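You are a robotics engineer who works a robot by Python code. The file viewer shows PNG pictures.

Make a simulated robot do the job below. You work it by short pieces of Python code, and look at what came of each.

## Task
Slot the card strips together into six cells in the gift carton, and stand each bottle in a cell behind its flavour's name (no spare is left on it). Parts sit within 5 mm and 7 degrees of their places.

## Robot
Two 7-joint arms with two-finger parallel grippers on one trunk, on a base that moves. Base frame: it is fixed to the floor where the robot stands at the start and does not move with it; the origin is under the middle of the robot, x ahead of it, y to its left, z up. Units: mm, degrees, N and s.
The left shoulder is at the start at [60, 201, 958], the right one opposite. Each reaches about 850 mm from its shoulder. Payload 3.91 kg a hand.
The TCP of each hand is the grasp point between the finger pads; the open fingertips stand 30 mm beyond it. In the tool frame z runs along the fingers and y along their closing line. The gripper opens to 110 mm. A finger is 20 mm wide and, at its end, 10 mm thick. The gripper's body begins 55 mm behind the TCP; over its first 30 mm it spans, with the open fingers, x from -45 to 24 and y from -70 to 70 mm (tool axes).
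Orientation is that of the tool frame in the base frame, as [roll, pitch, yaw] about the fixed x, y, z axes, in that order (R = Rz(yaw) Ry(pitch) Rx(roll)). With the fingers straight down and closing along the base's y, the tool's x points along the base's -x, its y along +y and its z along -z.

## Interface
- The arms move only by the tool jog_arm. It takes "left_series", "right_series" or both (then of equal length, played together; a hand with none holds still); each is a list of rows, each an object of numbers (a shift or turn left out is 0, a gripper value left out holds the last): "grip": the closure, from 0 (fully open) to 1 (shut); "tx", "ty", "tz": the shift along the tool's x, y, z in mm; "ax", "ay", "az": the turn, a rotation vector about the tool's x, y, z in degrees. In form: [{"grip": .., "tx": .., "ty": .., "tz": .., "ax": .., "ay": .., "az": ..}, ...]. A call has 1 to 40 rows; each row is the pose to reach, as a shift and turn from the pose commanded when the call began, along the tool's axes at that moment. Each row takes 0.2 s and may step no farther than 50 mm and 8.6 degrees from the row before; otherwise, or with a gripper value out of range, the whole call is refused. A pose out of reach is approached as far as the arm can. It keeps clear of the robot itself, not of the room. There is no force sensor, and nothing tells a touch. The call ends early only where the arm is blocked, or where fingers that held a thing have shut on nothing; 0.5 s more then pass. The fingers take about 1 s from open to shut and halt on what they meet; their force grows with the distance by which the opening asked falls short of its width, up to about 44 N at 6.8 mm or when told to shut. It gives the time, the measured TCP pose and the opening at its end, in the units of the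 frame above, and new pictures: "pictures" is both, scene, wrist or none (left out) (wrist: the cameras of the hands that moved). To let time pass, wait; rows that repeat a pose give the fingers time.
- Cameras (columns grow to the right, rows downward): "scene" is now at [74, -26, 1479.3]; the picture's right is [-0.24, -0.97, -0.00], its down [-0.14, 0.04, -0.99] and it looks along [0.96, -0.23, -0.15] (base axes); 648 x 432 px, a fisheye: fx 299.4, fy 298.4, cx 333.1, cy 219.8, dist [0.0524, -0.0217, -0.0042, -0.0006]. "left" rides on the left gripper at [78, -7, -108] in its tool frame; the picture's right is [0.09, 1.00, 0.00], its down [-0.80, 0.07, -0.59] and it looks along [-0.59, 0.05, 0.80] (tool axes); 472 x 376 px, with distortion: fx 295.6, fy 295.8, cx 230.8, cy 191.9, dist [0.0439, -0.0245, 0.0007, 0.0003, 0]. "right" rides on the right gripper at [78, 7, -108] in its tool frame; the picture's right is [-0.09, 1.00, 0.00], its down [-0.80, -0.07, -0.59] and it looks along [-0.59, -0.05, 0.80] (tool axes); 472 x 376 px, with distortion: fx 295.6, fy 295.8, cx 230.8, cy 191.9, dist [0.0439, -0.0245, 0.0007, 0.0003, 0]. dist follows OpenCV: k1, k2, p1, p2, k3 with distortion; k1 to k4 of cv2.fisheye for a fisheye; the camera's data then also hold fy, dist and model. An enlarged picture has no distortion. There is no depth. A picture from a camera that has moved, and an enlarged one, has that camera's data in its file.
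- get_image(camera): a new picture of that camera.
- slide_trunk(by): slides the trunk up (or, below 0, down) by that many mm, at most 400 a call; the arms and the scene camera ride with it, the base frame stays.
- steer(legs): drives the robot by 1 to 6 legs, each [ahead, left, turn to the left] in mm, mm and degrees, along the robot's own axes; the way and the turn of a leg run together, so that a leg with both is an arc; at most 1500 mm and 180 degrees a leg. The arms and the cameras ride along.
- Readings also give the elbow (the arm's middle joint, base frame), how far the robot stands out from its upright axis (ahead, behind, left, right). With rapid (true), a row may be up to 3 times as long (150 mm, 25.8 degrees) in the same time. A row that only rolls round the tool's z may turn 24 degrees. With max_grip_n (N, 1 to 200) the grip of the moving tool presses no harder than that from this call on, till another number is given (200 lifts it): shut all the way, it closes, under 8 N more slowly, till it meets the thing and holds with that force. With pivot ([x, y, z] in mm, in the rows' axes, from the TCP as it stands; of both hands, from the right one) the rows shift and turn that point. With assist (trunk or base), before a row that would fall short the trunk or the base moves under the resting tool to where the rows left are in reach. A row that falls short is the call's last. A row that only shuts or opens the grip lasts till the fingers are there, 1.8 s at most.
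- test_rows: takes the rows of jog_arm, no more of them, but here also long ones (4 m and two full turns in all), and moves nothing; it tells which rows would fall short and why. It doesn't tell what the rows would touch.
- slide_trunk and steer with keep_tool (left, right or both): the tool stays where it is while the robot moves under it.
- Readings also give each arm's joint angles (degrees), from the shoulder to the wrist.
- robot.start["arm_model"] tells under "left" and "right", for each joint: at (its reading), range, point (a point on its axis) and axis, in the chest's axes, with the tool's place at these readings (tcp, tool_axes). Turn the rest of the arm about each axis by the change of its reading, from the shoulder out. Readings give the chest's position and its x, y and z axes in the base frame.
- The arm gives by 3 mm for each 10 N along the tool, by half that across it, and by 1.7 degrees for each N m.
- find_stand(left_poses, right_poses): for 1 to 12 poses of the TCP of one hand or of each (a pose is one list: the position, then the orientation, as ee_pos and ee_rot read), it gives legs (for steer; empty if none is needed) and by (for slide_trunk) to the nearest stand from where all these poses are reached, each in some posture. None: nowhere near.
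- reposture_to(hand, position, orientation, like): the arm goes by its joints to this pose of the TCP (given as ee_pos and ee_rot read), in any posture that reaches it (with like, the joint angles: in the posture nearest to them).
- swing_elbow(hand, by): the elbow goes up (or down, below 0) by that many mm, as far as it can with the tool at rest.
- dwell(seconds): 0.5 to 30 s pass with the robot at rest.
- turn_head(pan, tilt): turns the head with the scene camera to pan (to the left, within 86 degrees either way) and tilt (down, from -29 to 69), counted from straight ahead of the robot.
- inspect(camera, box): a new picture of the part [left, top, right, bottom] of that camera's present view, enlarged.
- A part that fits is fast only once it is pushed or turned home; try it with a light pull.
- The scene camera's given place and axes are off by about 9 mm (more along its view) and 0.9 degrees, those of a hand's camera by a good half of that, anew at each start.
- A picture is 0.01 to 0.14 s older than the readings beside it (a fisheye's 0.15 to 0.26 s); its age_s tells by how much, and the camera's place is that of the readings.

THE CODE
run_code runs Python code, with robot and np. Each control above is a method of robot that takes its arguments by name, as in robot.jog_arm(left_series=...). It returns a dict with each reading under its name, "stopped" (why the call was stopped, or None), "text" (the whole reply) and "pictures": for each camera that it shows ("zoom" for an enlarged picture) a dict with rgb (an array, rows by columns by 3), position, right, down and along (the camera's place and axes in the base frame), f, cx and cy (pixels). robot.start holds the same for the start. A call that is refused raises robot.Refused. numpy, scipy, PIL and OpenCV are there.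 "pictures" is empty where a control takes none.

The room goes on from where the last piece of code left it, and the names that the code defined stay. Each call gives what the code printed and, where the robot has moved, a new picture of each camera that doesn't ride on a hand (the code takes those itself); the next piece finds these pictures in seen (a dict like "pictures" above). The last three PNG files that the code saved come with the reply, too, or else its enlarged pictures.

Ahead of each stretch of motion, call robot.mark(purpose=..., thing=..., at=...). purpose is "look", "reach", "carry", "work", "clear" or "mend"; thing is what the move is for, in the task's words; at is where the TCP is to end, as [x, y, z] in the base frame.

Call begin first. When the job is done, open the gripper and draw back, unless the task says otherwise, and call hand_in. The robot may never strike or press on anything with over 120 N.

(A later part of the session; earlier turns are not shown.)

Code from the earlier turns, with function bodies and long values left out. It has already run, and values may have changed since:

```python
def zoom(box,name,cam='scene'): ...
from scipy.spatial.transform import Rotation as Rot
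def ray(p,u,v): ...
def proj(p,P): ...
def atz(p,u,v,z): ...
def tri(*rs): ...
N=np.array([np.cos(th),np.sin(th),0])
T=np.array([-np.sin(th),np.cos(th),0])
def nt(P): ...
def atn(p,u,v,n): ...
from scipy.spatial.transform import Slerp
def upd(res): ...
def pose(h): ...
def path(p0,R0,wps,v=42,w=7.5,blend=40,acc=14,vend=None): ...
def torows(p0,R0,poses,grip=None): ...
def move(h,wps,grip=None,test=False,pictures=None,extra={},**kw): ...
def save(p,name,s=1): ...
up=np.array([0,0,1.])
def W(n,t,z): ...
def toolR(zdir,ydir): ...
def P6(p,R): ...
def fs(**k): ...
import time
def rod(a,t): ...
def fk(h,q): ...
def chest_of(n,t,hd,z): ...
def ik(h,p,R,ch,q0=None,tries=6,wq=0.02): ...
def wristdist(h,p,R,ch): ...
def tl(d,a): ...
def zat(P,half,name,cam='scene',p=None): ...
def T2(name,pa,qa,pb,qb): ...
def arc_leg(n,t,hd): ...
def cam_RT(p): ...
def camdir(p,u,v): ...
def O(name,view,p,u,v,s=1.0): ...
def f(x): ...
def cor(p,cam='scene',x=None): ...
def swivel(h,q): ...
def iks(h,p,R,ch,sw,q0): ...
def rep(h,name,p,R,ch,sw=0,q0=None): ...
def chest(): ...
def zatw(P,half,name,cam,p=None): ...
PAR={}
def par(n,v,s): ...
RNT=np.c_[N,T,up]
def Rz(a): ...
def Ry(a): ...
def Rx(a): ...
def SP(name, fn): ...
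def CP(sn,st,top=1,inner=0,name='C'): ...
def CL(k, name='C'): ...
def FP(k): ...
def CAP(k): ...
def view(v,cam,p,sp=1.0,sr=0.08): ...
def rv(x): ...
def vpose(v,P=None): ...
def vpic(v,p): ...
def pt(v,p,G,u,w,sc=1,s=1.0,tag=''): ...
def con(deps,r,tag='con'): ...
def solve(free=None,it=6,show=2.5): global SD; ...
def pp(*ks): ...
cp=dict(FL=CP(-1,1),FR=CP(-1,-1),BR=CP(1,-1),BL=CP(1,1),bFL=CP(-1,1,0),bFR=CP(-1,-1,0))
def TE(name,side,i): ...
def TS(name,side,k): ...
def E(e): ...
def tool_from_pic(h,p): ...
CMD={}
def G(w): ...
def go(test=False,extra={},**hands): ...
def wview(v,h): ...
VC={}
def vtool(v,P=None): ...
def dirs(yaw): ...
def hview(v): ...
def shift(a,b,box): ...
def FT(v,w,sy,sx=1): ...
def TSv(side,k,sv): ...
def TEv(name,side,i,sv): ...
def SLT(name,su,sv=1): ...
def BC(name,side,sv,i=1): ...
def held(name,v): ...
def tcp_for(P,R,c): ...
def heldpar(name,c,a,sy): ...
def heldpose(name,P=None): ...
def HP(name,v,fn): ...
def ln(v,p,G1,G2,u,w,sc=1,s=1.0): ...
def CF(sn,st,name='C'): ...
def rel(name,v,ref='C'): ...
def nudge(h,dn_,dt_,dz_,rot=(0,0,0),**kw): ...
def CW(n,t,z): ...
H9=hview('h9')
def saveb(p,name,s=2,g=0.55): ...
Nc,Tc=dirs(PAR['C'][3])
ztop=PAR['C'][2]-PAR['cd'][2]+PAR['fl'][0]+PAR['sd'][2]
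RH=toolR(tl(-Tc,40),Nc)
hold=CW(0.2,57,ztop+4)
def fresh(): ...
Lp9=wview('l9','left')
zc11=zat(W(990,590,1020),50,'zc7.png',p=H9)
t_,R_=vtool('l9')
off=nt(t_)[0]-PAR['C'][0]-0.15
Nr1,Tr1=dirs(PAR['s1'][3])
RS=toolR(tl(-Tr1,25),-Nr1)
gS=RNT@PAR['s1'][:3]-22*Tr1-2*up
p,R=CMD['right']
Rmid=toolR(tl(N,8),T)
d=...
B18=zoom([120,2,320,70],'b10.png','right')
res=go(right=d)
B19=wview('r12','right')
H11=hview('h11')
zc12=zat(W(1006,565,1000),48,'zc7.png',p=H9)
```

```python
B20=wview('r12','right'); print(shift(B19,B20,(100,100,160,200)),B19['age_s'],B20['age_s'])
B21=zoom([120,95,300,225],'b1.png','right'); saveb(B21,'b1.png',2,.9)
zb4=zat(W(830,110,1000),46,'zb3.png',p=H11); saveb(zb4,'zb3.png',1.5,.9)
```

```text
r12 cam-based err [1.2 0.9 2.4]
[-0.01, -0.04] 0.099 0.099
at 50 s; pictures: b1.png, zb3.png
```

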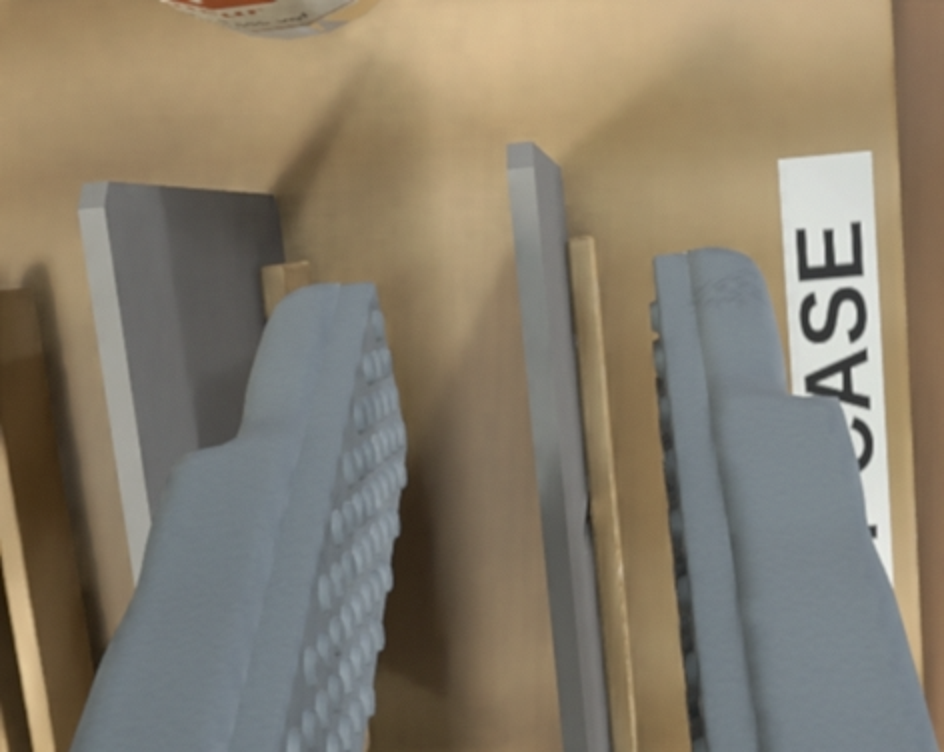

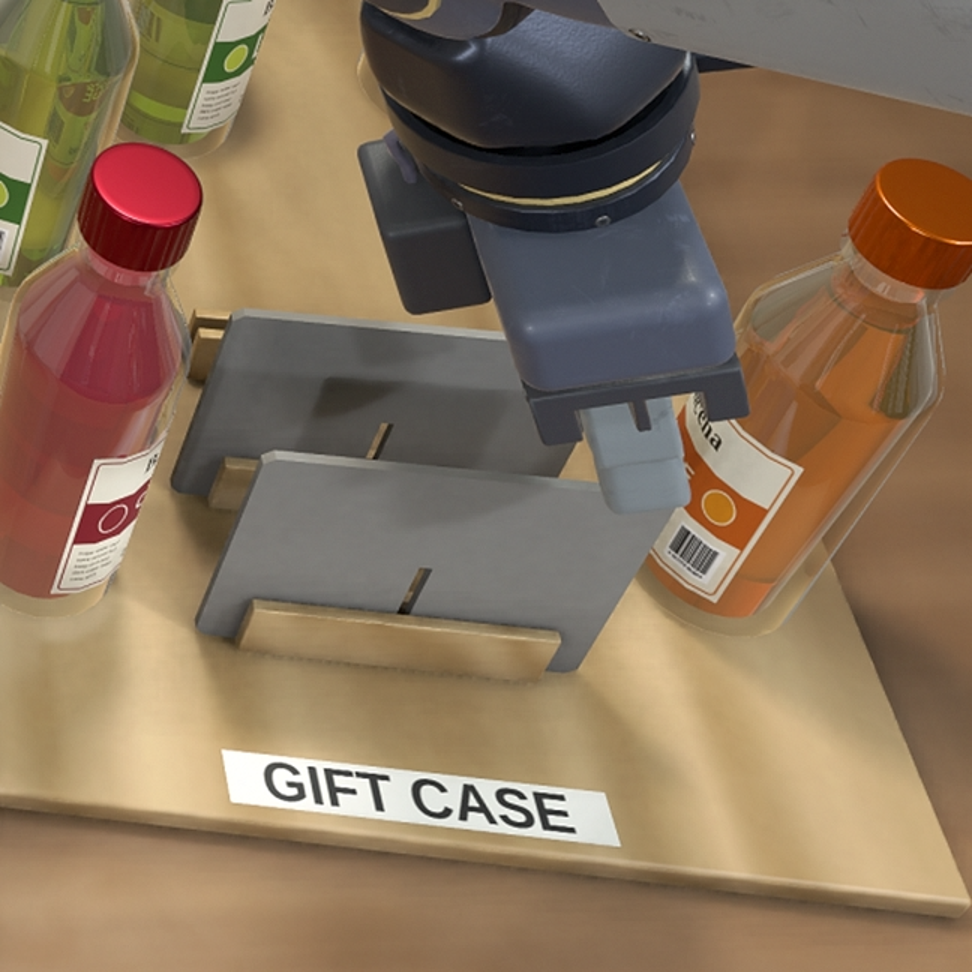

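```python
for G_,q in [(TEv('s1',-1,1,1),(508,169)),(TEv('s1',-1,1,-1),(533,166)),(TEv('s2',-1,1,1),(79,210)),(TEv('s2',-1,1,-1),(104,208)),(BC('s2',-1,-1),(273,195)),(FP('g2'),(778,160)),(FP('g3'),(871,151))]: pt('r12',B21,G_,*q,2,2)
ln('r12',B21,TEv('s1',-1,1,1),TEv('s1',1,1,1),561,748,2,2); pt('r12',B19,FP('trNR'),574,2,2,2)
for k,q in dict(g1=(221,749),g2=(604,792),g3=(621,847),g4=(230,802)).items(): pt('h11',zb4,FP(k),*q,1.5,1.5)
for G_,q in [(TE('s1',1,1),(273,453)),(TE('s2',1,1),(244,312)),(CAP('c1'),(147,183)),(BC('s1',1,-1),(195,628)),(BC('s2',1,-1),(171,485))]: pt('h11',zb4,G_,*q,1.5,2)
for G_,q in [(cp['FL'],(295,772)),(cp['FR'],(1187,735)),(cp['BR'],(1174,324)),(CP(-1,-1,1,1),(1170,724)),(CP(1,-1,1,1),(1162,334)),(CL('la'),(321,796)),(CL('lb'),(591,784)),(CL('lc'),(627,975)),(CL('ld'),(370,988)),(CL('le'),(900,771)),(CL('lf'),(1167,760)),(CL('lg'),(1176,950)),(CL('lh'),(922,963))]: pt('h11',zc12,G_,*q,2,2)
par('L2',[PAR['C'][0],PAR['C'][1],ztop,PAR['C'][3],0],[.7,.7,.7,.3,.2])
def LP(fn): return SP('L2',fn)
for fn,q in [(lambda d:(d[3]/2,-d[0]/2+d[4],0),(1151,547)),(lambda d:(-d[3]/2,d[6]/2,-d[8]),(659,727)),(lambda d:(-d[3]/2,-d[6]/2,-d[8]),(922,715)),(lambda d:(d[3]/2,-d[6]/2+d[5]/2+d[7],0),(882,559)),(lambda d:(d[3]/2,-d[6]/2-d[5]/2-d[7],0),(928,557)),(lambda d:(d[3]/2,d[6]/2-d[5]/2-d[7],0),(656,568))]:
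    pt('h11',zc12,LP(fn),*q,2,2)
solve(); pp('s1','s2','L2','C','cal_right'); t_,R_=vtool('r12'); print(nt(t_-CMD['right'][0]))
def reb(h,v,k=1.0):
    t_,R_=vtool(v); p,R=CMD[h]; CMD[h]=(p+k*(t_-VC[v][0]),R)
reb('right','r12')
Nr1,Tr1=dirs(PAR['s1'][3]); RS=toolR(tl(-Tr1,25),-Nr1); gS=RNT@PAR['s1'][:3]-22*Tr1-2*up
res=go(right=dict(wps=[(gS,RS,20)],acc=8))
B22=wview('r13','right'); B23=zoom([60,60,300,225],'b1.png','right'); saveb(B23,'b1.png',2,.9)
res=upd(robot.jog_arm(right_series=[dict(grip=1.0)],max_grip_n=200)); print(res['stopped'],res['right_width'])
B24=wview('r14','right'); B25=zoom([60,60,300,225],'b2.png','right'); saveb(B25,'b2.png',2,.9)
```

```text
cost 202.2 for 399 obs []
s1 [803.55, 127.83, 1003.92, -9.85, 0.21] +- [0.42, 0.41, 0.62, 0.16, 0.22]
s2 [852.65, 119.15, 1003.91, -9.75, -0.05] +- [0.41, 0.4, 0.63, 0.17, 0.15]
L2 [1007.62, 561.16, 997.66, -0.1, -0.02] +- [0.55, 0.36, 0.57, 0.24, 0.19]
C [1007.04, 561.55, 1008.66, -0.14] +- [0.32, 0.32, 0.46, 0.07]
cal_right [-0.07, 0.18, 0.74, 4.7, 0.19, 0.12] +- [0.08, 0.08, 0.08, 0.24, 0.34, 0.51]
[0.  0.  1.7]
5 rows; stopped: None t 52.1 chest [530.3, 279.8, 1141.7]
  right [800.6 104.8 999.8] err [ 0.8 -1.3 -2.1] rot [0.06, 0.36, 0.18] w 26.3 q [28, 27, 16, 109, -63, 62, -47] elbow [ 596.  115. 1400.]
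r13 cam-based err [ 0.8 -2.1 -2.1]
None 2.2
r14 cam-based err [ 1.6 -0.9 -1.5]
at 53 s; pictures: scene, b1.png, b2.png
```

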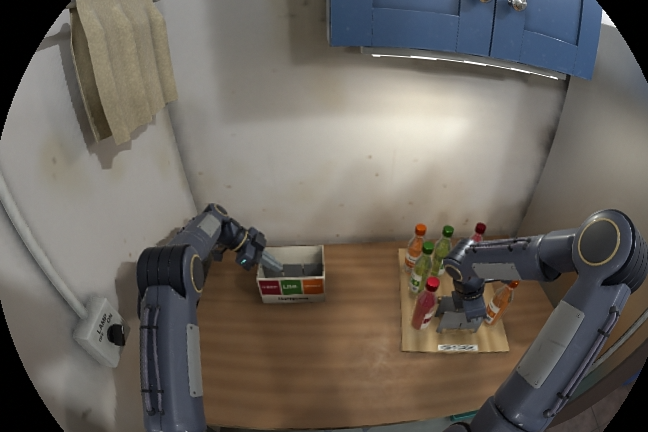

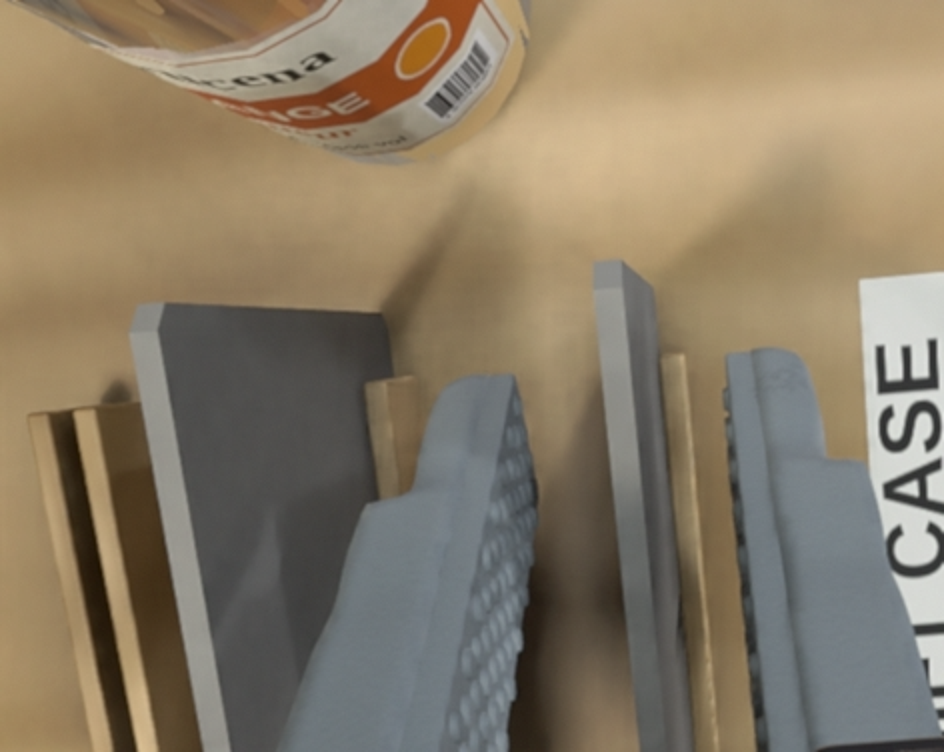

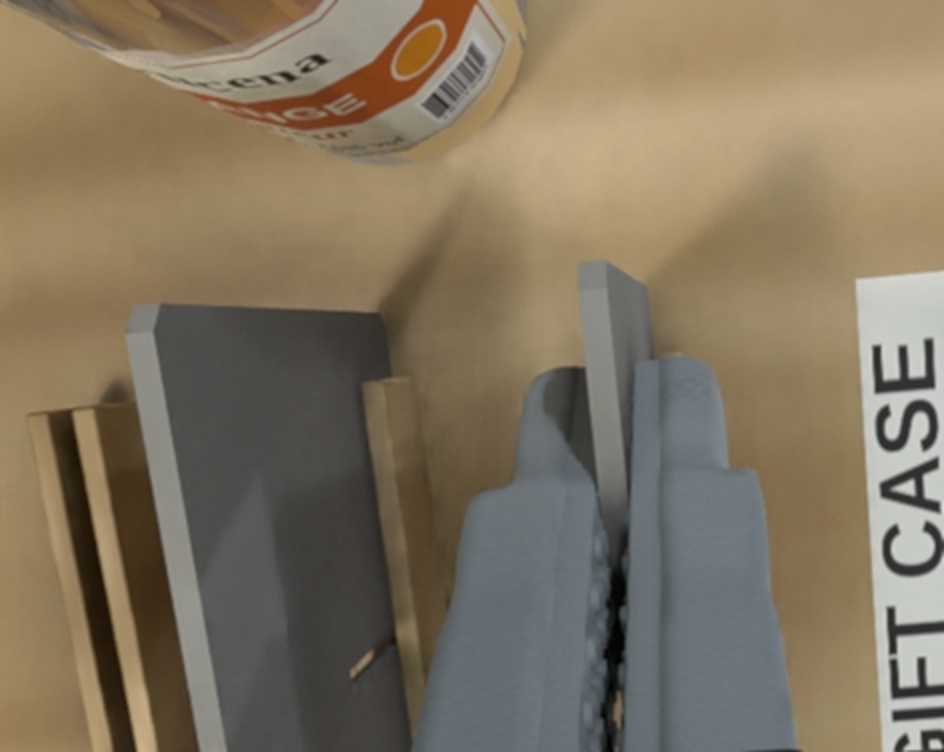

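```python
for G_,q3,q4 in [(TEv('s1',-1,1,1),(594,290),None),(TEv('s1',-1,1,-1),(621,288),None),(TEv('s2',-1,1,1),(130,335),(125,335)),(TEv('s2',-1,1,-1),(158,332),(153,332)),(BC('s2',-1,-1),(381,314),(378,314)),(FP('g2'),(859,280),(855,279))]:
    pt('r13',B23,G_,*q3,2,2)
    if q4: pt('r14',B25,G_,*q4,2,2)
ln('r13',B23,TEv('s1',-1,1,1),TEv('s1',1,1,1),640,748,2,2);ln('r13',B23,TEv('s2',-1,1,-1),TEv('s2',1,1,-1),229,748,2,2);ln('r14',B25,TEv('s2',-1,1,-1),TEv('s2',1,1,-1),225,748,2,2)
solve(); cS,aS=held('s1','r14'); heldpar('hS1',cS,aS,-1)
def HE(name,v,sv): return HP(name,v,lambda d:(sv*d[3]/2,-d[1]/2+d[4],0))
pt('r14',B25,HE('hS1','r14',1),579,291,2,2);pt('r14',B25,HE('hS1','r14',-1),606,288,2,2);pt('r14',B25,HP('hS1','r14',lambda d:(-d[3]/2,-d[1]/2,-d[2]+d[4])),646,286,2,2)
solve(); pp('hS1'); t_,R_=vtool('r14'); print(nt(t_-CMD['right'][0]))
reb('right','r14')
_path=path
def path(p0,R0,wps,ease=True,**kw):
    ps=_path(p0,R0,wps,**kw)
    a=ps[-2] if len(ps)>1 else (p0,R0); b=ps[-1]; L=np.linalg.norm(b[0]-a[0])
    if ease and L>1.2:
        u=1-min(.15,.5/L); ps.insert(-1,(a[0]+u*(b[0]-a[0]),Slerp([0,1],Rot.concatenate([a[1],b[1]]))(u)))
    return ps
def tool_for(name,top,Mw):
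    c,M=heldpose(name); R=Rot.from_matrix(Mw@M.T); return top-R.apply(c),R
# the strip's +u end (left in the rack) points to the robot; its normal points left
Nc,Tc=dirs(PAR['C'][3]); C0=RNT@PAR['C'][:3]; Mw=np.c_[Tc,-Nc,up]
slotR=LP(lambda d:(0,-d[6]/2,0))[1](PAR)
hv,RS2=tool_for('hS1',np.r_[slotR[:2],PAR['C'][2]+PAR['sd'][2]+7],Mw); seatS,_=tool_for('hS1',slotR,Mw)
print(nt(hv),nt(RS2.as_matrix()[:,2]*100),nt(RS2.as_matrix()[:,1]*100))
p0,R0=CMD['right']; sl=Slerp([0,1],Rot.concatenate([R0,RS2]))
d=dict(wps=[(p0+up*40,R0,20),(p0+up*212,R0),(W(920,335,1208),sl(.6)),(hv+up*24,RS2),(hv,RS2,12)],blend=[0,40,50,14])
go(test=True,right=d)
```

```text
cost 205.8 for 412 obs []
held [-20.6   0.7 -13.5] 24.961756564165317 0.113457662677489
cost 206.4 for 415 obs []
hS1 [-20.48, -0.02, -13.34, 24.8, 0.01, -0.03] +- [0.37, 0.17, 0.71, 0.18, 0.14, 0.13]
[ 0.4 -2.1 -1.6]
[1031.7  531.7 1106.3] [ 42.   -0.2 -90.8] [  -0.3 -100.     0. ]
25 rows: every row is in reach
at 53 s; pictures: scene
```

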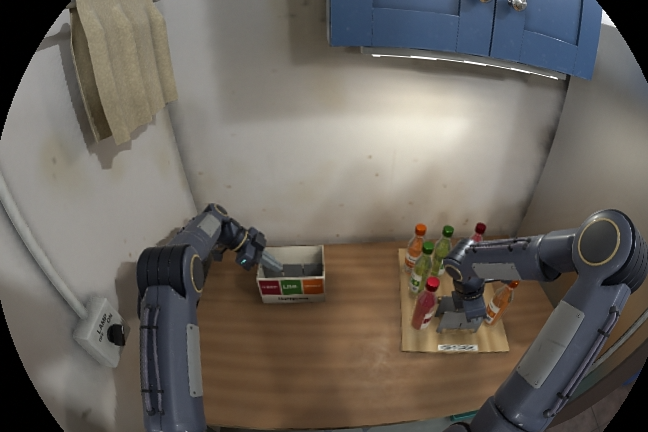

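```python
robot.mark(purpose="carry",thing="first short card strip",at=seatS.tolist())
res=go(right=d)
B26=wview('r15','right'); B27=zoom([130,90,330,245],'b1.png','right'); saveb(B27,'b1.png',2.5,.75); saveb(B26,'b0.png',2,.75)
H12=hview('h12'); zc13=zat(W(1006,555,1025),48,'zc7.png',p=H9); saveb(zc13,'zc7.png',2,.8)
Lp10=wview('l10','left')
```

```text
25 rows; stopped: None t 58.7 chest [532.0, 279.7, 1142.0]
  right [1030.1  533.6 1106.5] err [-1.6  1.9  0.2] rot [0.21, 0.4, 0.13] w 2.0 q [-9, 62, 41, 55, -71, 73, -126] elbow [ 742.  289. 1306.]
r15 cam-based err [-2.3  2.5 -0.2]
l10 cam-based err [ 0.8 -1.4  2.6]
at 59 s; pictures: scene, b1.png, b0.png, zc7.png
```

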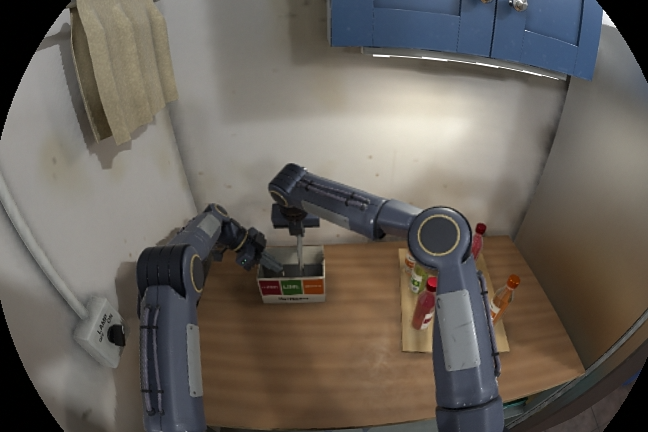

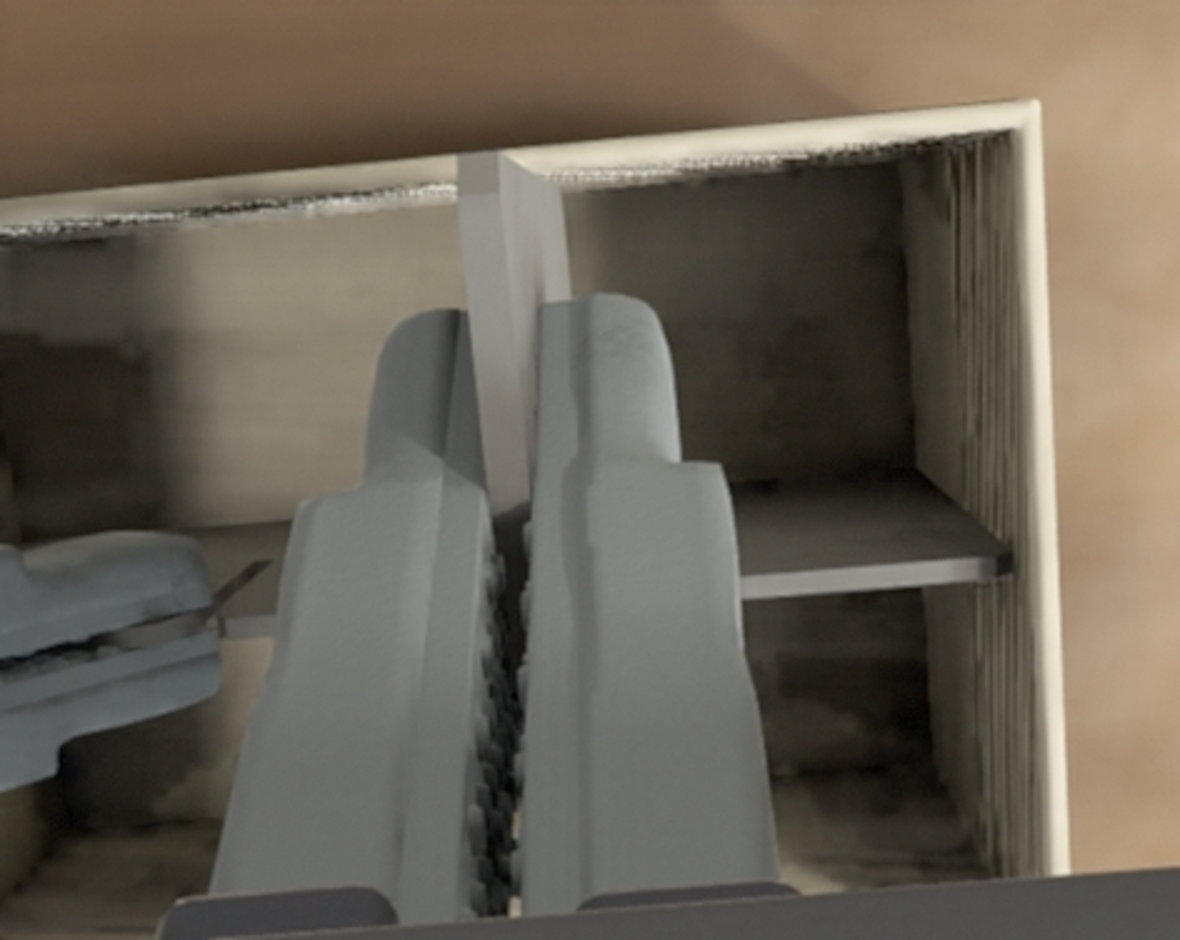

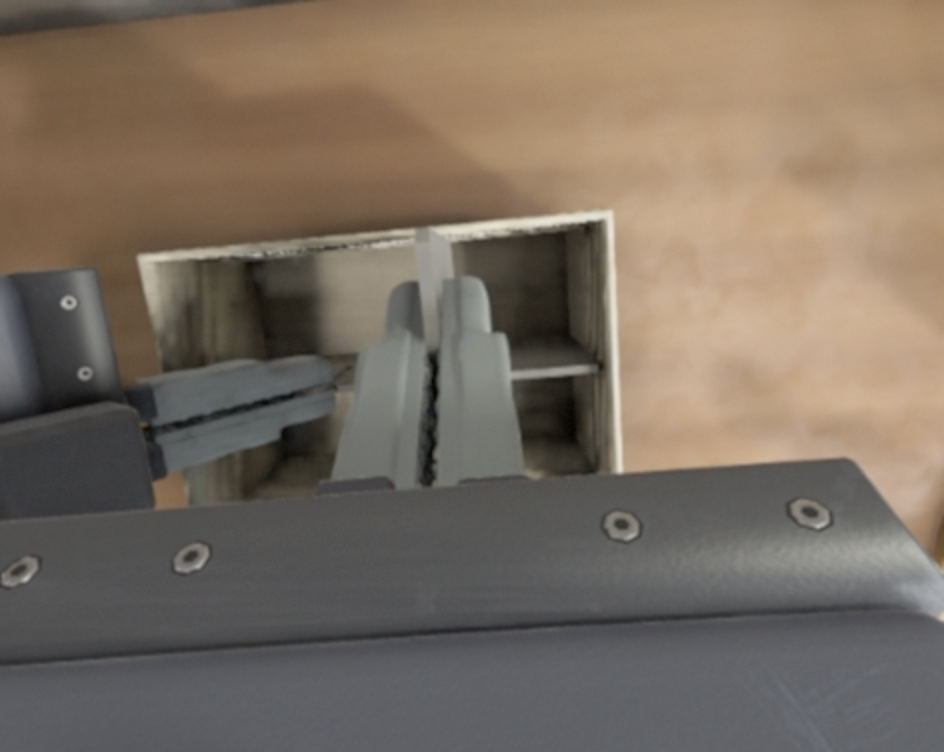

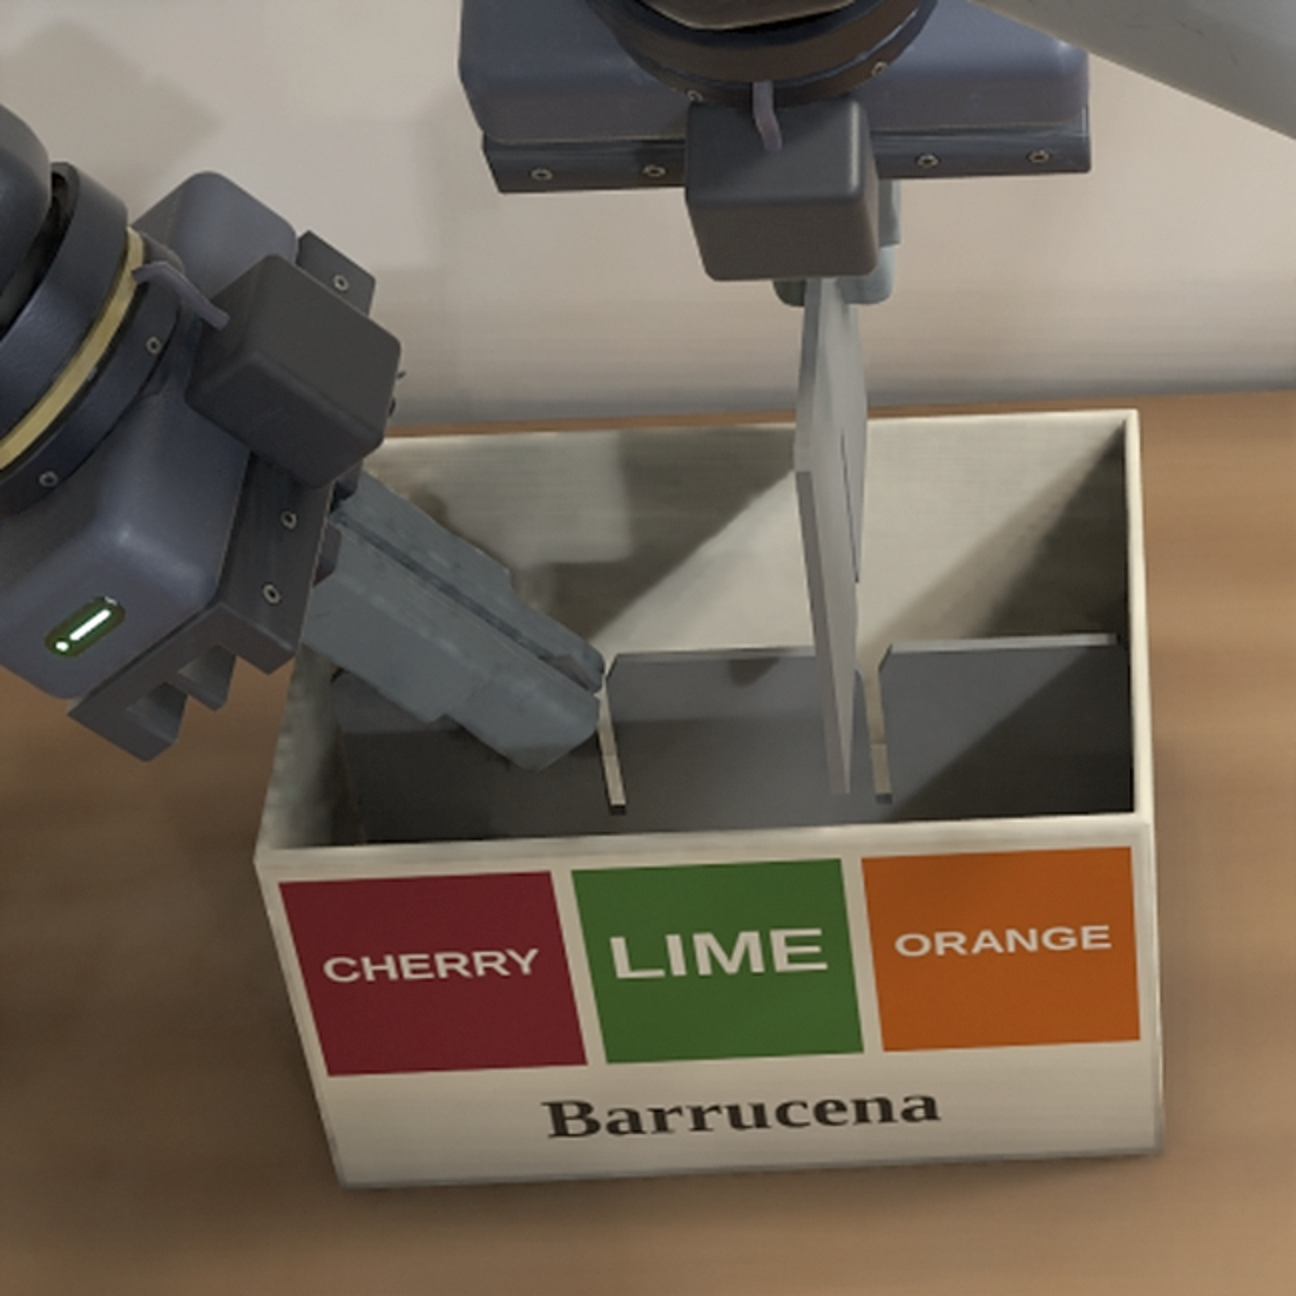

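```python
for G_,q in [(cp['FL'],(253,859)),(cp['FR'],(1151,823)),(cp['BR'],(1138,409)),(CP(-1,-1,1,1),(1135,812)),(CP(1,-1,1,1),(1126,419)),(CL('la'),(279,883)),(CL('lb'),(551,871)),(CL('lc'),(587,1064)),(CL('ld'),(329,1076)),(CL('le'),(861,858)),(CL('lf'),(1131,847)),(CL('lg'),(1141,1039)),(CL('lh'),(884,1051))]: pt('h12',zc13,G_,*q,2,2)
for fn,q in [(lambda d:(d[3]/2,-d[0]/2+d[4],0),(1115,633)),(lambda d:(-d[3]/2,d[6]/2,-d[8]),(619,814)),(lambda d:(-d[3]/2,-d[6]/2,-d[8]),(884,803)),(lambda d:(d[3]/2,-d[6]/2-d[5]/2-d[7],0),(890,644)),(lambda d:(d[3]/2,d[6]/2-d[5]/2-d[7],0),(616,654))]: pt('h12',zc13,LP(fn),*q,2,2)
for fn,q in [(lambda d:(d[3]/2,d[1]/2,-d[4]),(796,473)),(lambda d:(-d[3]/2,d[1]/2,-d[4]),(813,472)),(lambda d:(d[3]/2,d[1]/2,-d[2]+d[4]),(834,794)),(lambda d:(-d[3]/2,d[1]/2,-d[2]+d[4]),(850,793)),(lambda d:(-d[3]/2,-d[1]/2,-d[2]+d[4]),(867,392))]: pt('h12',zc13,HP('hS1','r15',fn),*q,2,2 if q[1]>400 else 6)
ln('h12',zc13,HP('hS1','r15',lambda d:(-d[3]/2,50,-d[2])),HP('hS1','r15',lambda d:(-d[3]/2,-50,-d[2])),866,440,2,1.5)
for G_,q in [(cp['BR'],(1040,99)),(CP(1,-1,1,1),(1021,122)),(LP(lambda d:(d[3]/2,-d[0]/2+d[4],0)),(996,556)),(LP(lambda d:(-d[3]/2,-d[0]/2+d[4],0)),(997,577)),(LP(lambda d:(-d[3]/2,d[6]/2-d[5]/2-d[7],0)),(226,639)),(LP(lambda d:(d[3]/2,d[6]/2,-d[8])),(264,560)),(HE('hS1','r15',1),(457,197)),(HE('hS1','r15',-1),(498,193)),(HP('hS1','r15',lambda d:(-d[3]/2,-d[1]/2,-d[2]+d[4])),(560,189))]: pt('r15',B27,G_,*q,2.5,2.5)
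ln('r15',B27,cp['BR'],cp['BL'],2,200,2.5,2);ln('r15',B27,cp['BR'],cp['FR'],1070,870,2.5,2);pt('r15',B26,cp['BL'],137,254,2,1.5)
ln('r15',B27,LP(lambda d:(-d[3]/2,0,0)),LP(lambda d:(-d[3]/2,-80,0)),746,598,2.5,2); ln('r15',B27,LP(lambda d:(d[3]/2,0,-d[2])),LP(lambda d:(d[3]/2,80,-d[2])),240,524,2.5,2)
solve(); pp('hS1','L2','C','sd')
def relS(name,v,side):
    t_,R_=vtool(v); c,M=heldpose(name); Rl=RNT@Rz(PAR['L2'][3]); o=LP(lambda d:(0,side*d[6]/2,0))[1](PAR)
    top=Rl.T@(t_+R_@c-o); Mm=Rl.T@R_@M@Rz(-90); bot=top-Mm[:,2]*PAR['sd'][2]; r_=Rot.from_matrix(Mm).as_rotvec(degrees=True)
    print('top',np.round(top,2).tolist(),'bottom',np.round(bot,2).tolist(),'rot',np.round(r_,2).tolist(),'tool-cmd',nt(t_-VC[v][0])); return top,bot,r_
top,bot,r_=relS('hS1','r15',-1)
```

```text
cost 216.5 for 453 obs []
hS1 [-20.41, 0.07, -13.57, 24.69, 0.1, -0.0] +- [0.26, 0.14, 0.56, 0.14, 0.11, 0.1]
L2 [1007.23, 561.23, 997.94, -0.2, 0.01] +- [0.34, 0.31, 0.44, 0.15, 0.16]
C [1007.17, 561.73, 1008.38, -0.15] +- [0.28, 0.29, 0.4, 0.06]
sd [171.76, 113.85, 94.23, 2.98, 2.87, 3.34, 58.9, 3.21, 47.88] +- [0.31, 0.28, 0.31, 0.07, 0.12, 0.2, 0.14, 0.11, 0.23]
top [-1.67, 1.45, 112.25] bottom [-2.04, 1.74, 18.02] rot [0.18, 0.23, 0.17] tool-cmd [-2.1  1.6  0. ]
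at 59 s; pictures: none, as the robot has not moved
```

```python
p,R=CMD['right']; R2=Rot.from_rotvec(RNT@(-r_),degrees=True)*R
res=go(right=dict(wps=[(p+W(1.67,-1.45,-4),R2,3),(p+W(1.67,-1.45,-15.5),R2,5)],acc=3,blend=1.5))
B28=wview('r16','right'); B29=zoom([130,90,330,245],'b1.png','right'); saveb(B29,'b1.png',2.5,.75); saveb(B28,'b0.png',2,.75)
H13=hview('h13'); zc14=zat(W(1006,555,1025),48,'zc7.png',p=H9); saveb(zc14,'zc7.png',2,.8)
```

```text
6 rows; stopped: None t 60.3 chest [532.0, 279.7, 1142.0]
  right [1033.2  531.5 1089.5] err [-0.2  1.3 -1.3] rot [-0.15, 0.23, 0.26] w 2.0 q [-9, 63, 40, 56, -72, 71, -125] elbow [ 750.  293. 1298.]
r16 cam-based err [-1.2  2.  -0.6]
at 60 s; pictures: scene, b1.png, b0.png, zc7.png
```

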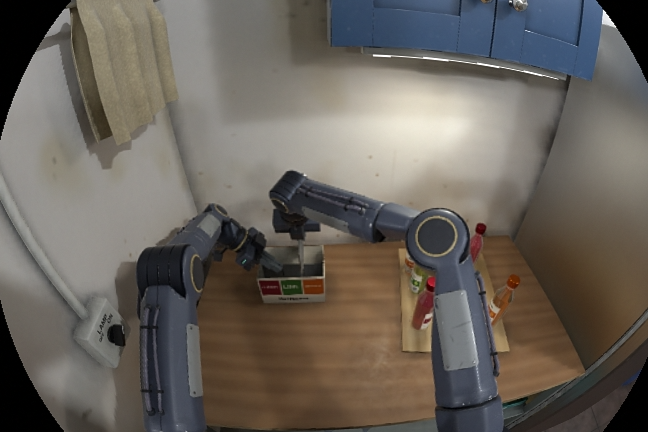

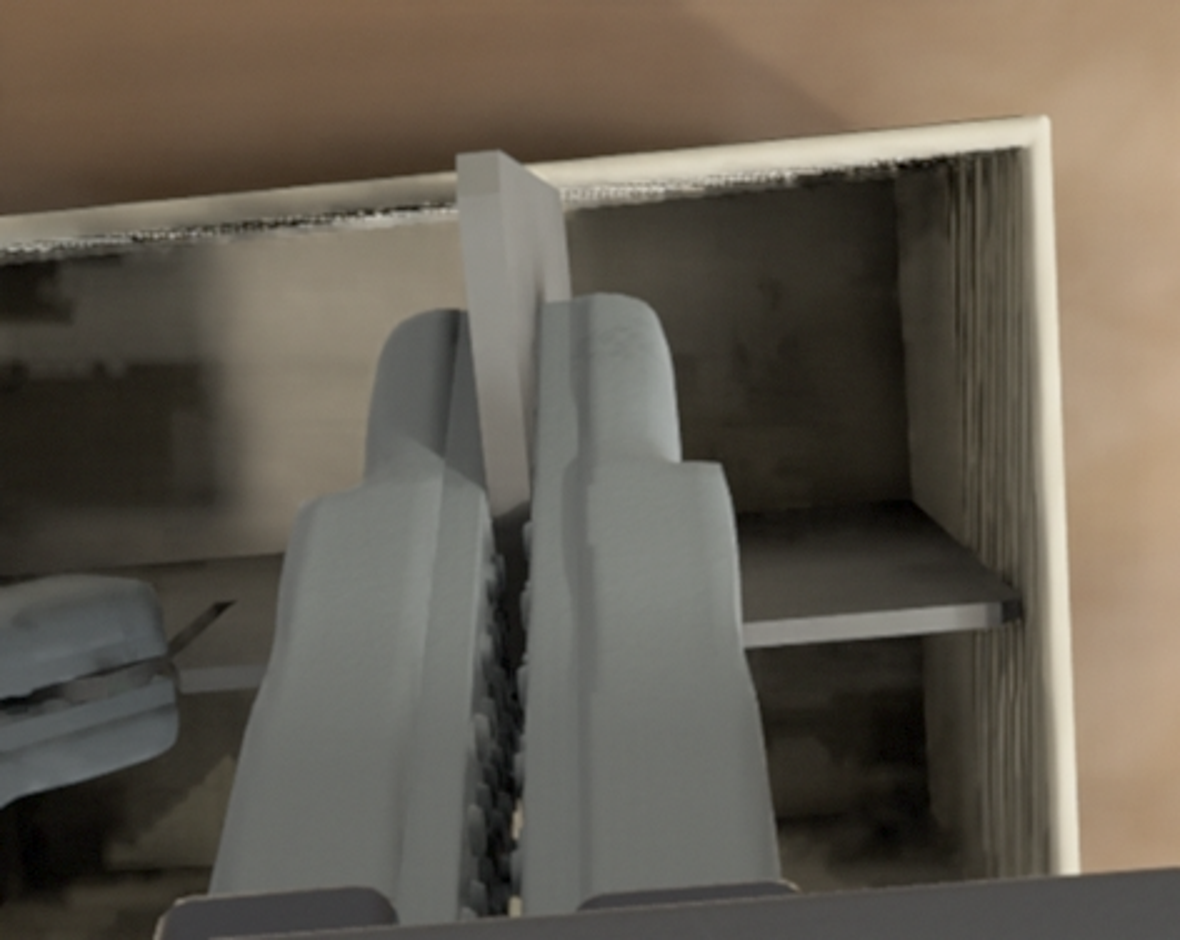

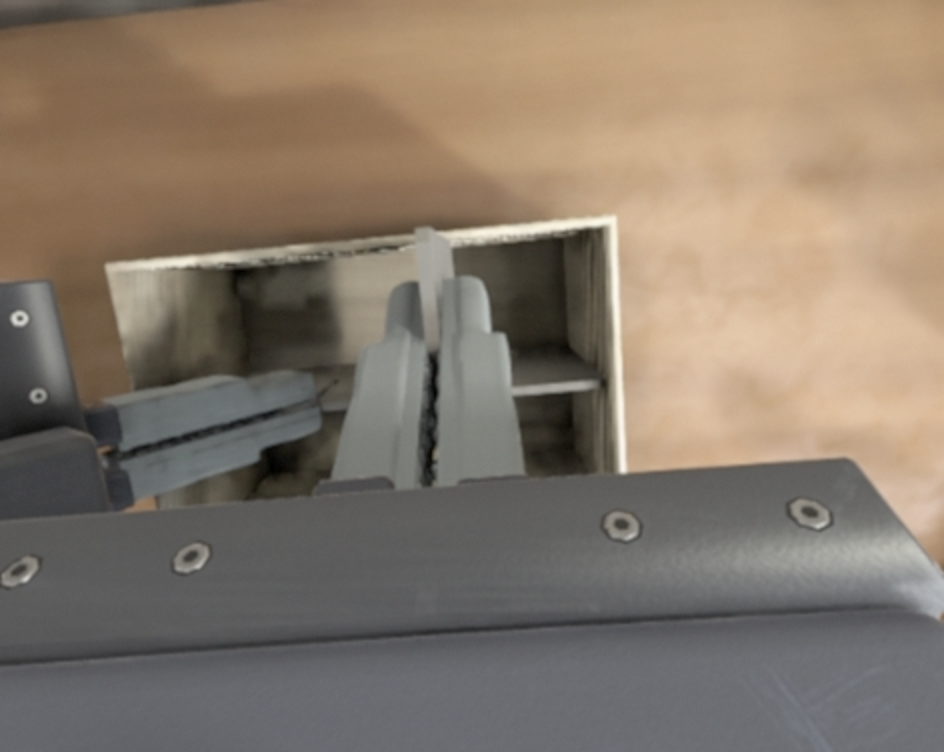

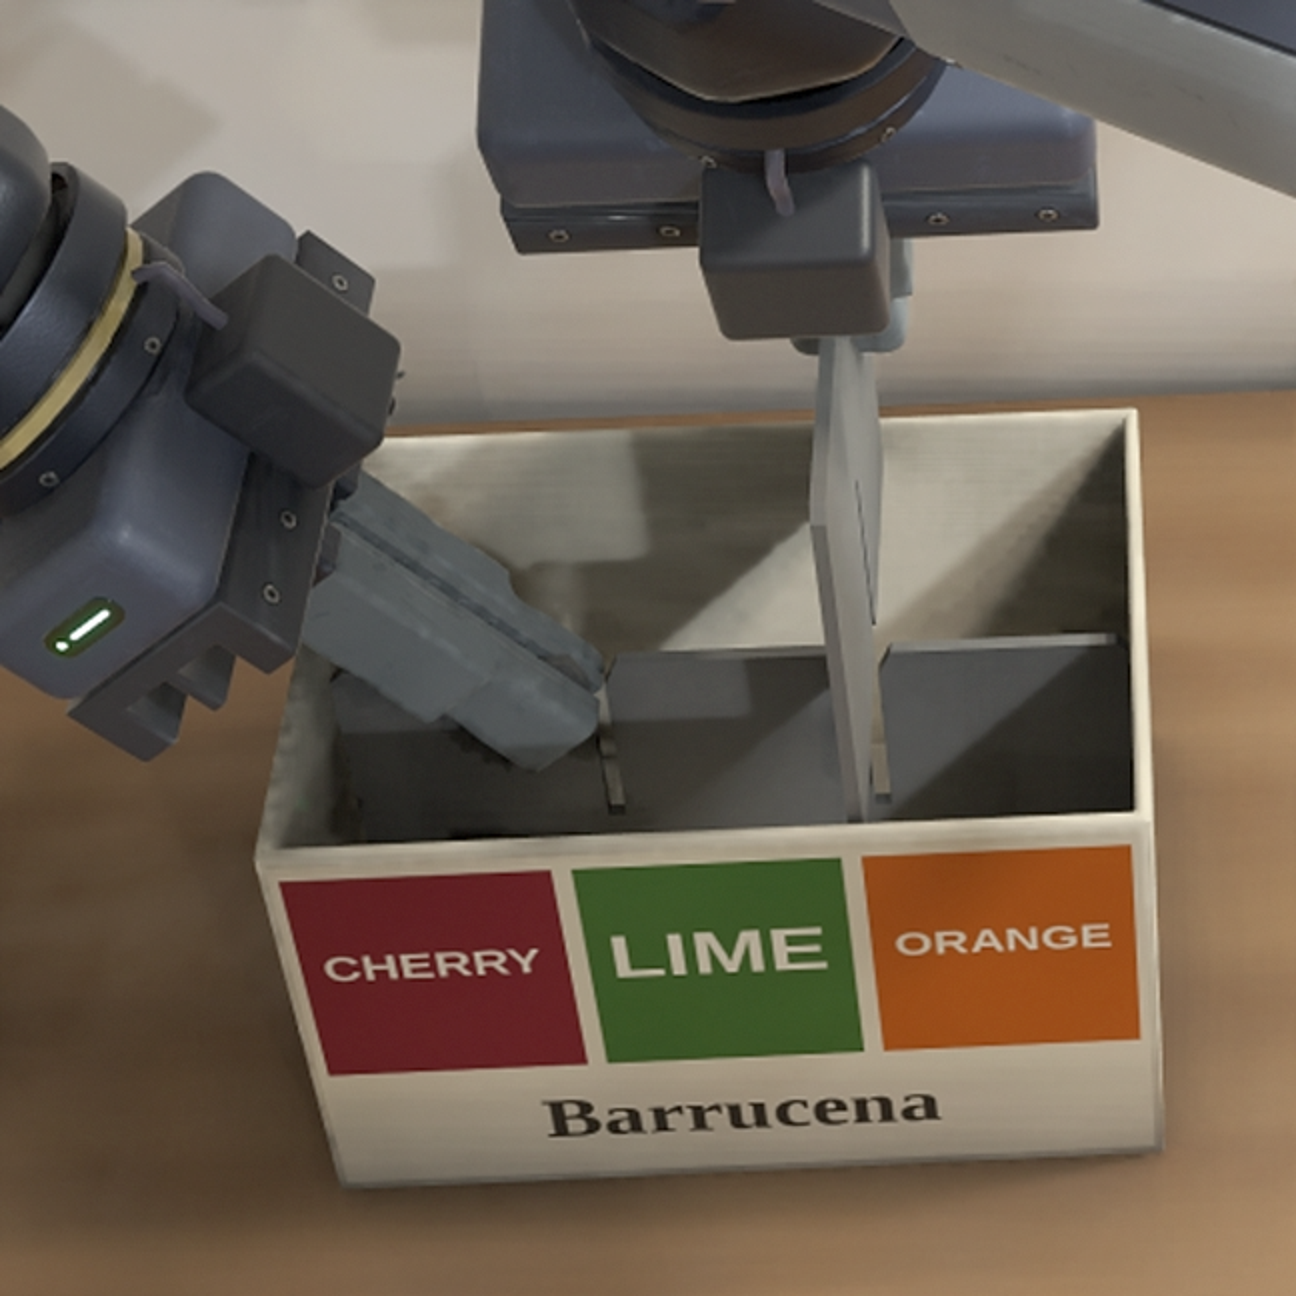

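```python
for fn,q in [(lambda d:(d[3]/2,d[1]/2,-d[4]),(810,526)),(lambda d:(-d[3]/2,d[1]/2,-d[4]),(827,525))]: pt('h12',zc14,HP('hS1','r16',fn),*q,2,2)
ln('h12',zc14,HP('hS1','r16',lambda d:(d[3]/2,d[1]/2,0)),HP('hS1','r16',lambda d:(d[3]/2,d[1]/2,-90)),847,819,2,1.5)
ln('h12',zc14,HP('hS1','r16',lambda d:(-d[3]/2,50,-d[2])),HP('hS1','r16',lambda d:(-d[3]/2,-50,-d[2])),883,470,2,1.5)
for G_,q in [(cp['BR'],(1048,114)),(CP(1,-1,1,1),(1028,138)),(LP(lambda d:(d[3]/2,-d[0]/2+d[4],0)),(1001,602)),(LP(lambda d:(-d[3]/2,-d[0]/2+d[4],0)),(1002,625)),(LP(lambda d:(-d[3]/2,d[6]/2-d[5]/2-d[7],0)),(183,694)),(LP(lambda d:(d[3]/2,d[6]/2,-d[8])),(226,601))]: pt('r16',B29,G_,*q,2.5,2.5)
ln('r16',B29,cp['BR'],cp['BL'],2,216,2.5,2);ln('r16',B29,cp['BR'],cp['FR'],1080,870,2.5,2);pt('r16',B28,cp['BL'],104,263,2,1.5)
solve(); top,bot,r_=relS('hS1','r16',-1)
if abs(bot[:2]).max()<1.2:
    p,R=CMD['right']; e=(top+bot)/2
    robot.mark(purpose="work",thing="first short card strip",at=seatS.tolist())
    res=go(right=dict(wps=[(p+W(-e[0],-e[1],-14),R,5),(p+W(-e[0],-e[1],-62),R,9)],acc=3,blend=2))
    B30=wview('r17','right'); B31=zoom([130,90,330,245],'b1.png','right'); saveb(B31,'b1.png',2.5,.75)
    H14=hview('h14'); zc15=zat(W(1006,555,1025),48,'zc7.png',p=H9); saveb(zc15,'zc7.png',2,.8)
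```

```text
cost 224.7 for 466 obs []
top [0.75, 0.11, 96.14] bottom [0.91, -0.44, 1.89] rot [-0.34, -0.1, 0.1] tool-cmd [-1.3  1.6 -0.6]
11 rows; stopped: None t 62.6 chest [532.1, 279.7, 1142.0]
  right [1030.6  533.3 1027.7] err [-1.9  2.9 -1.1] rot [-0.24, 0.13, 0.21] w 2.0 q [-7, 66, 36, 60, -75, 64, -120] elbow [ 757.  293. 1279.]
r17 cam-based err [-2.3  2.5 -0.4]
at 63 s; pictures: scene, b1.png, zc7.png
```

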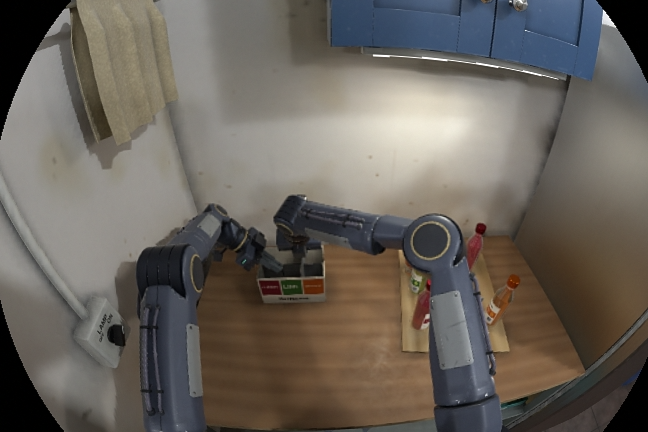

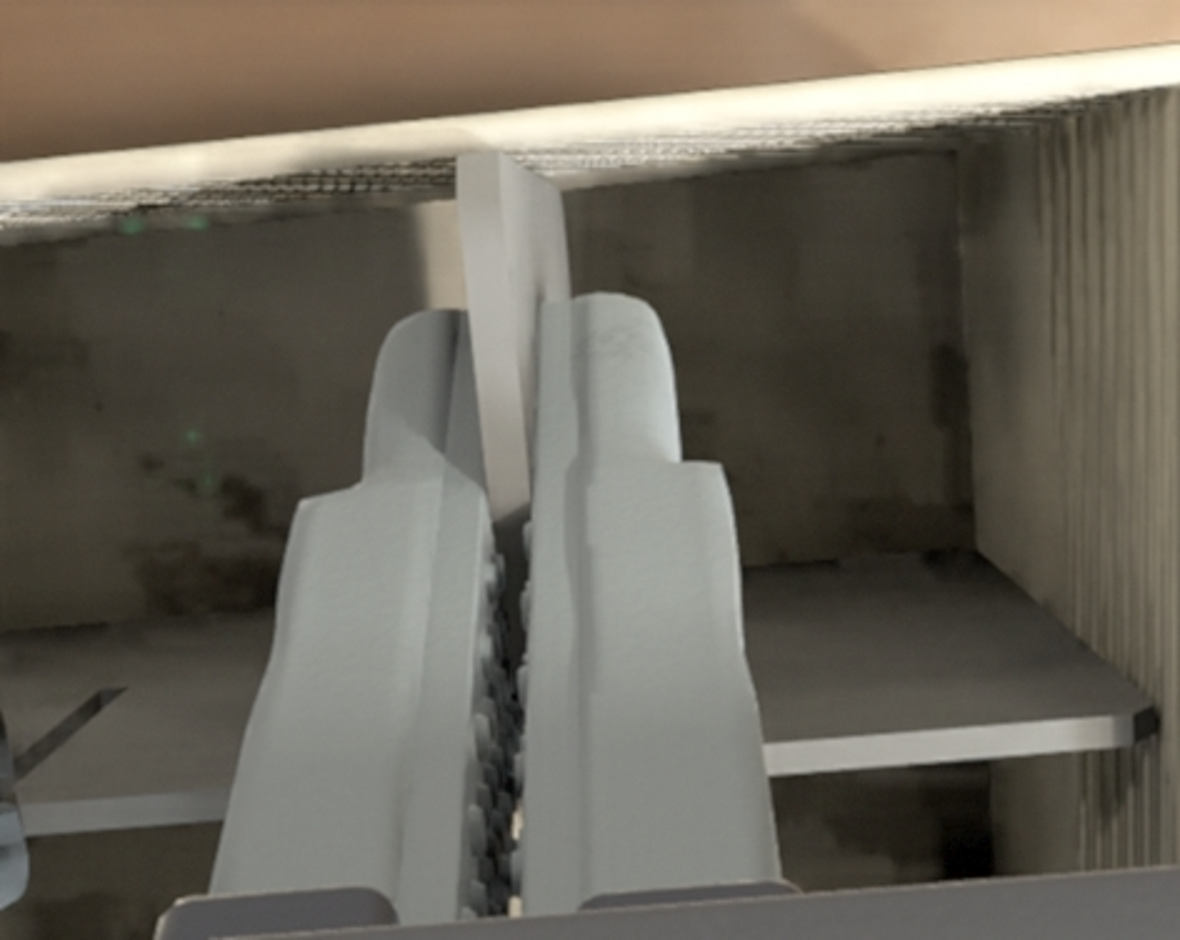

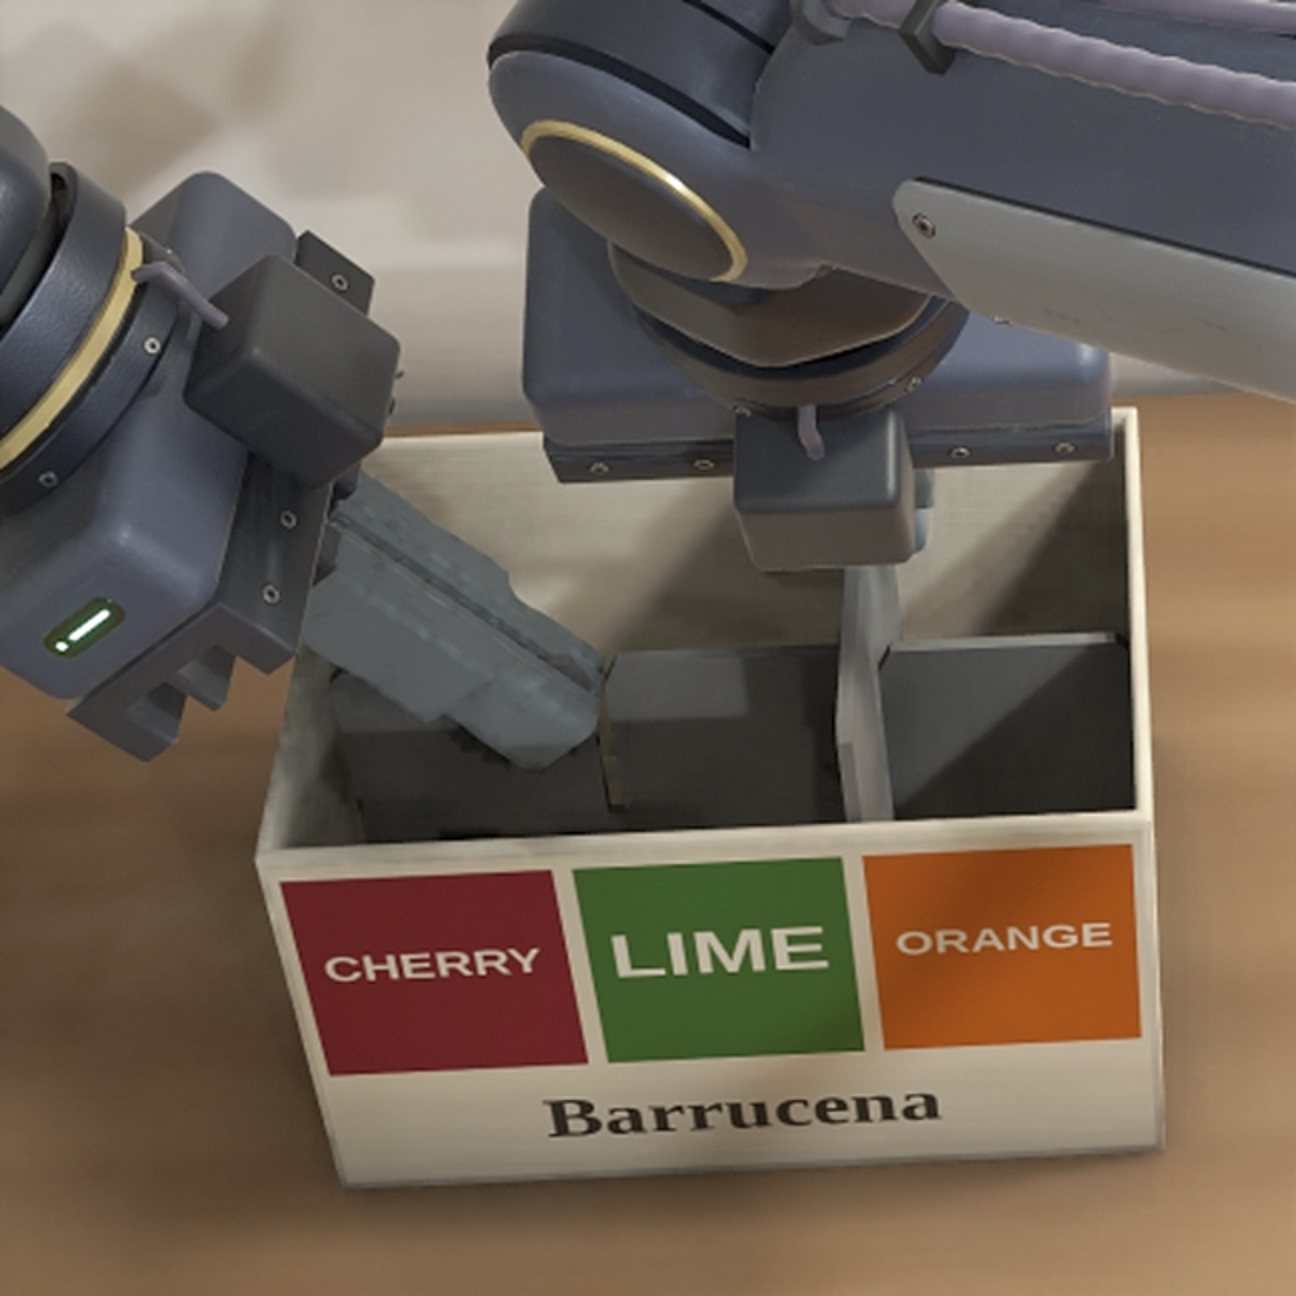

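```python
res=go(right=nudge('right',0,-.2,-36.0,v=8,acc=3))
B32=wview('r18','right'); saveb(B32,'b0.png',2,.75); B33=zoom([130,90,330,245],'b1.png','right'); saveb(B33,'b1.png',2.5,.75)
H15=hview('h15'); zc16=zat(W(1006,555,1025),48,'zc7.png',p=H9); saveb(zc16,'zc7.png',2,.8)
```

```text
7 rows; stopped: None t 64.1 chest [531.7, 279.8, 1142.2]
  right [1032.2  533.   993.7] err [-0.4  2.8  0.9] rot [-0.15, 0.13, 0.26] w 2.0 q [-6, 70, 36, 61, -78, 61, -118] elbow [ 761.  292. 1268.]
r18 cam-based err [-1.1  4.4  1.1]
at 64 s; pictures: scene, b0.png, b1.png, zc7.png
```

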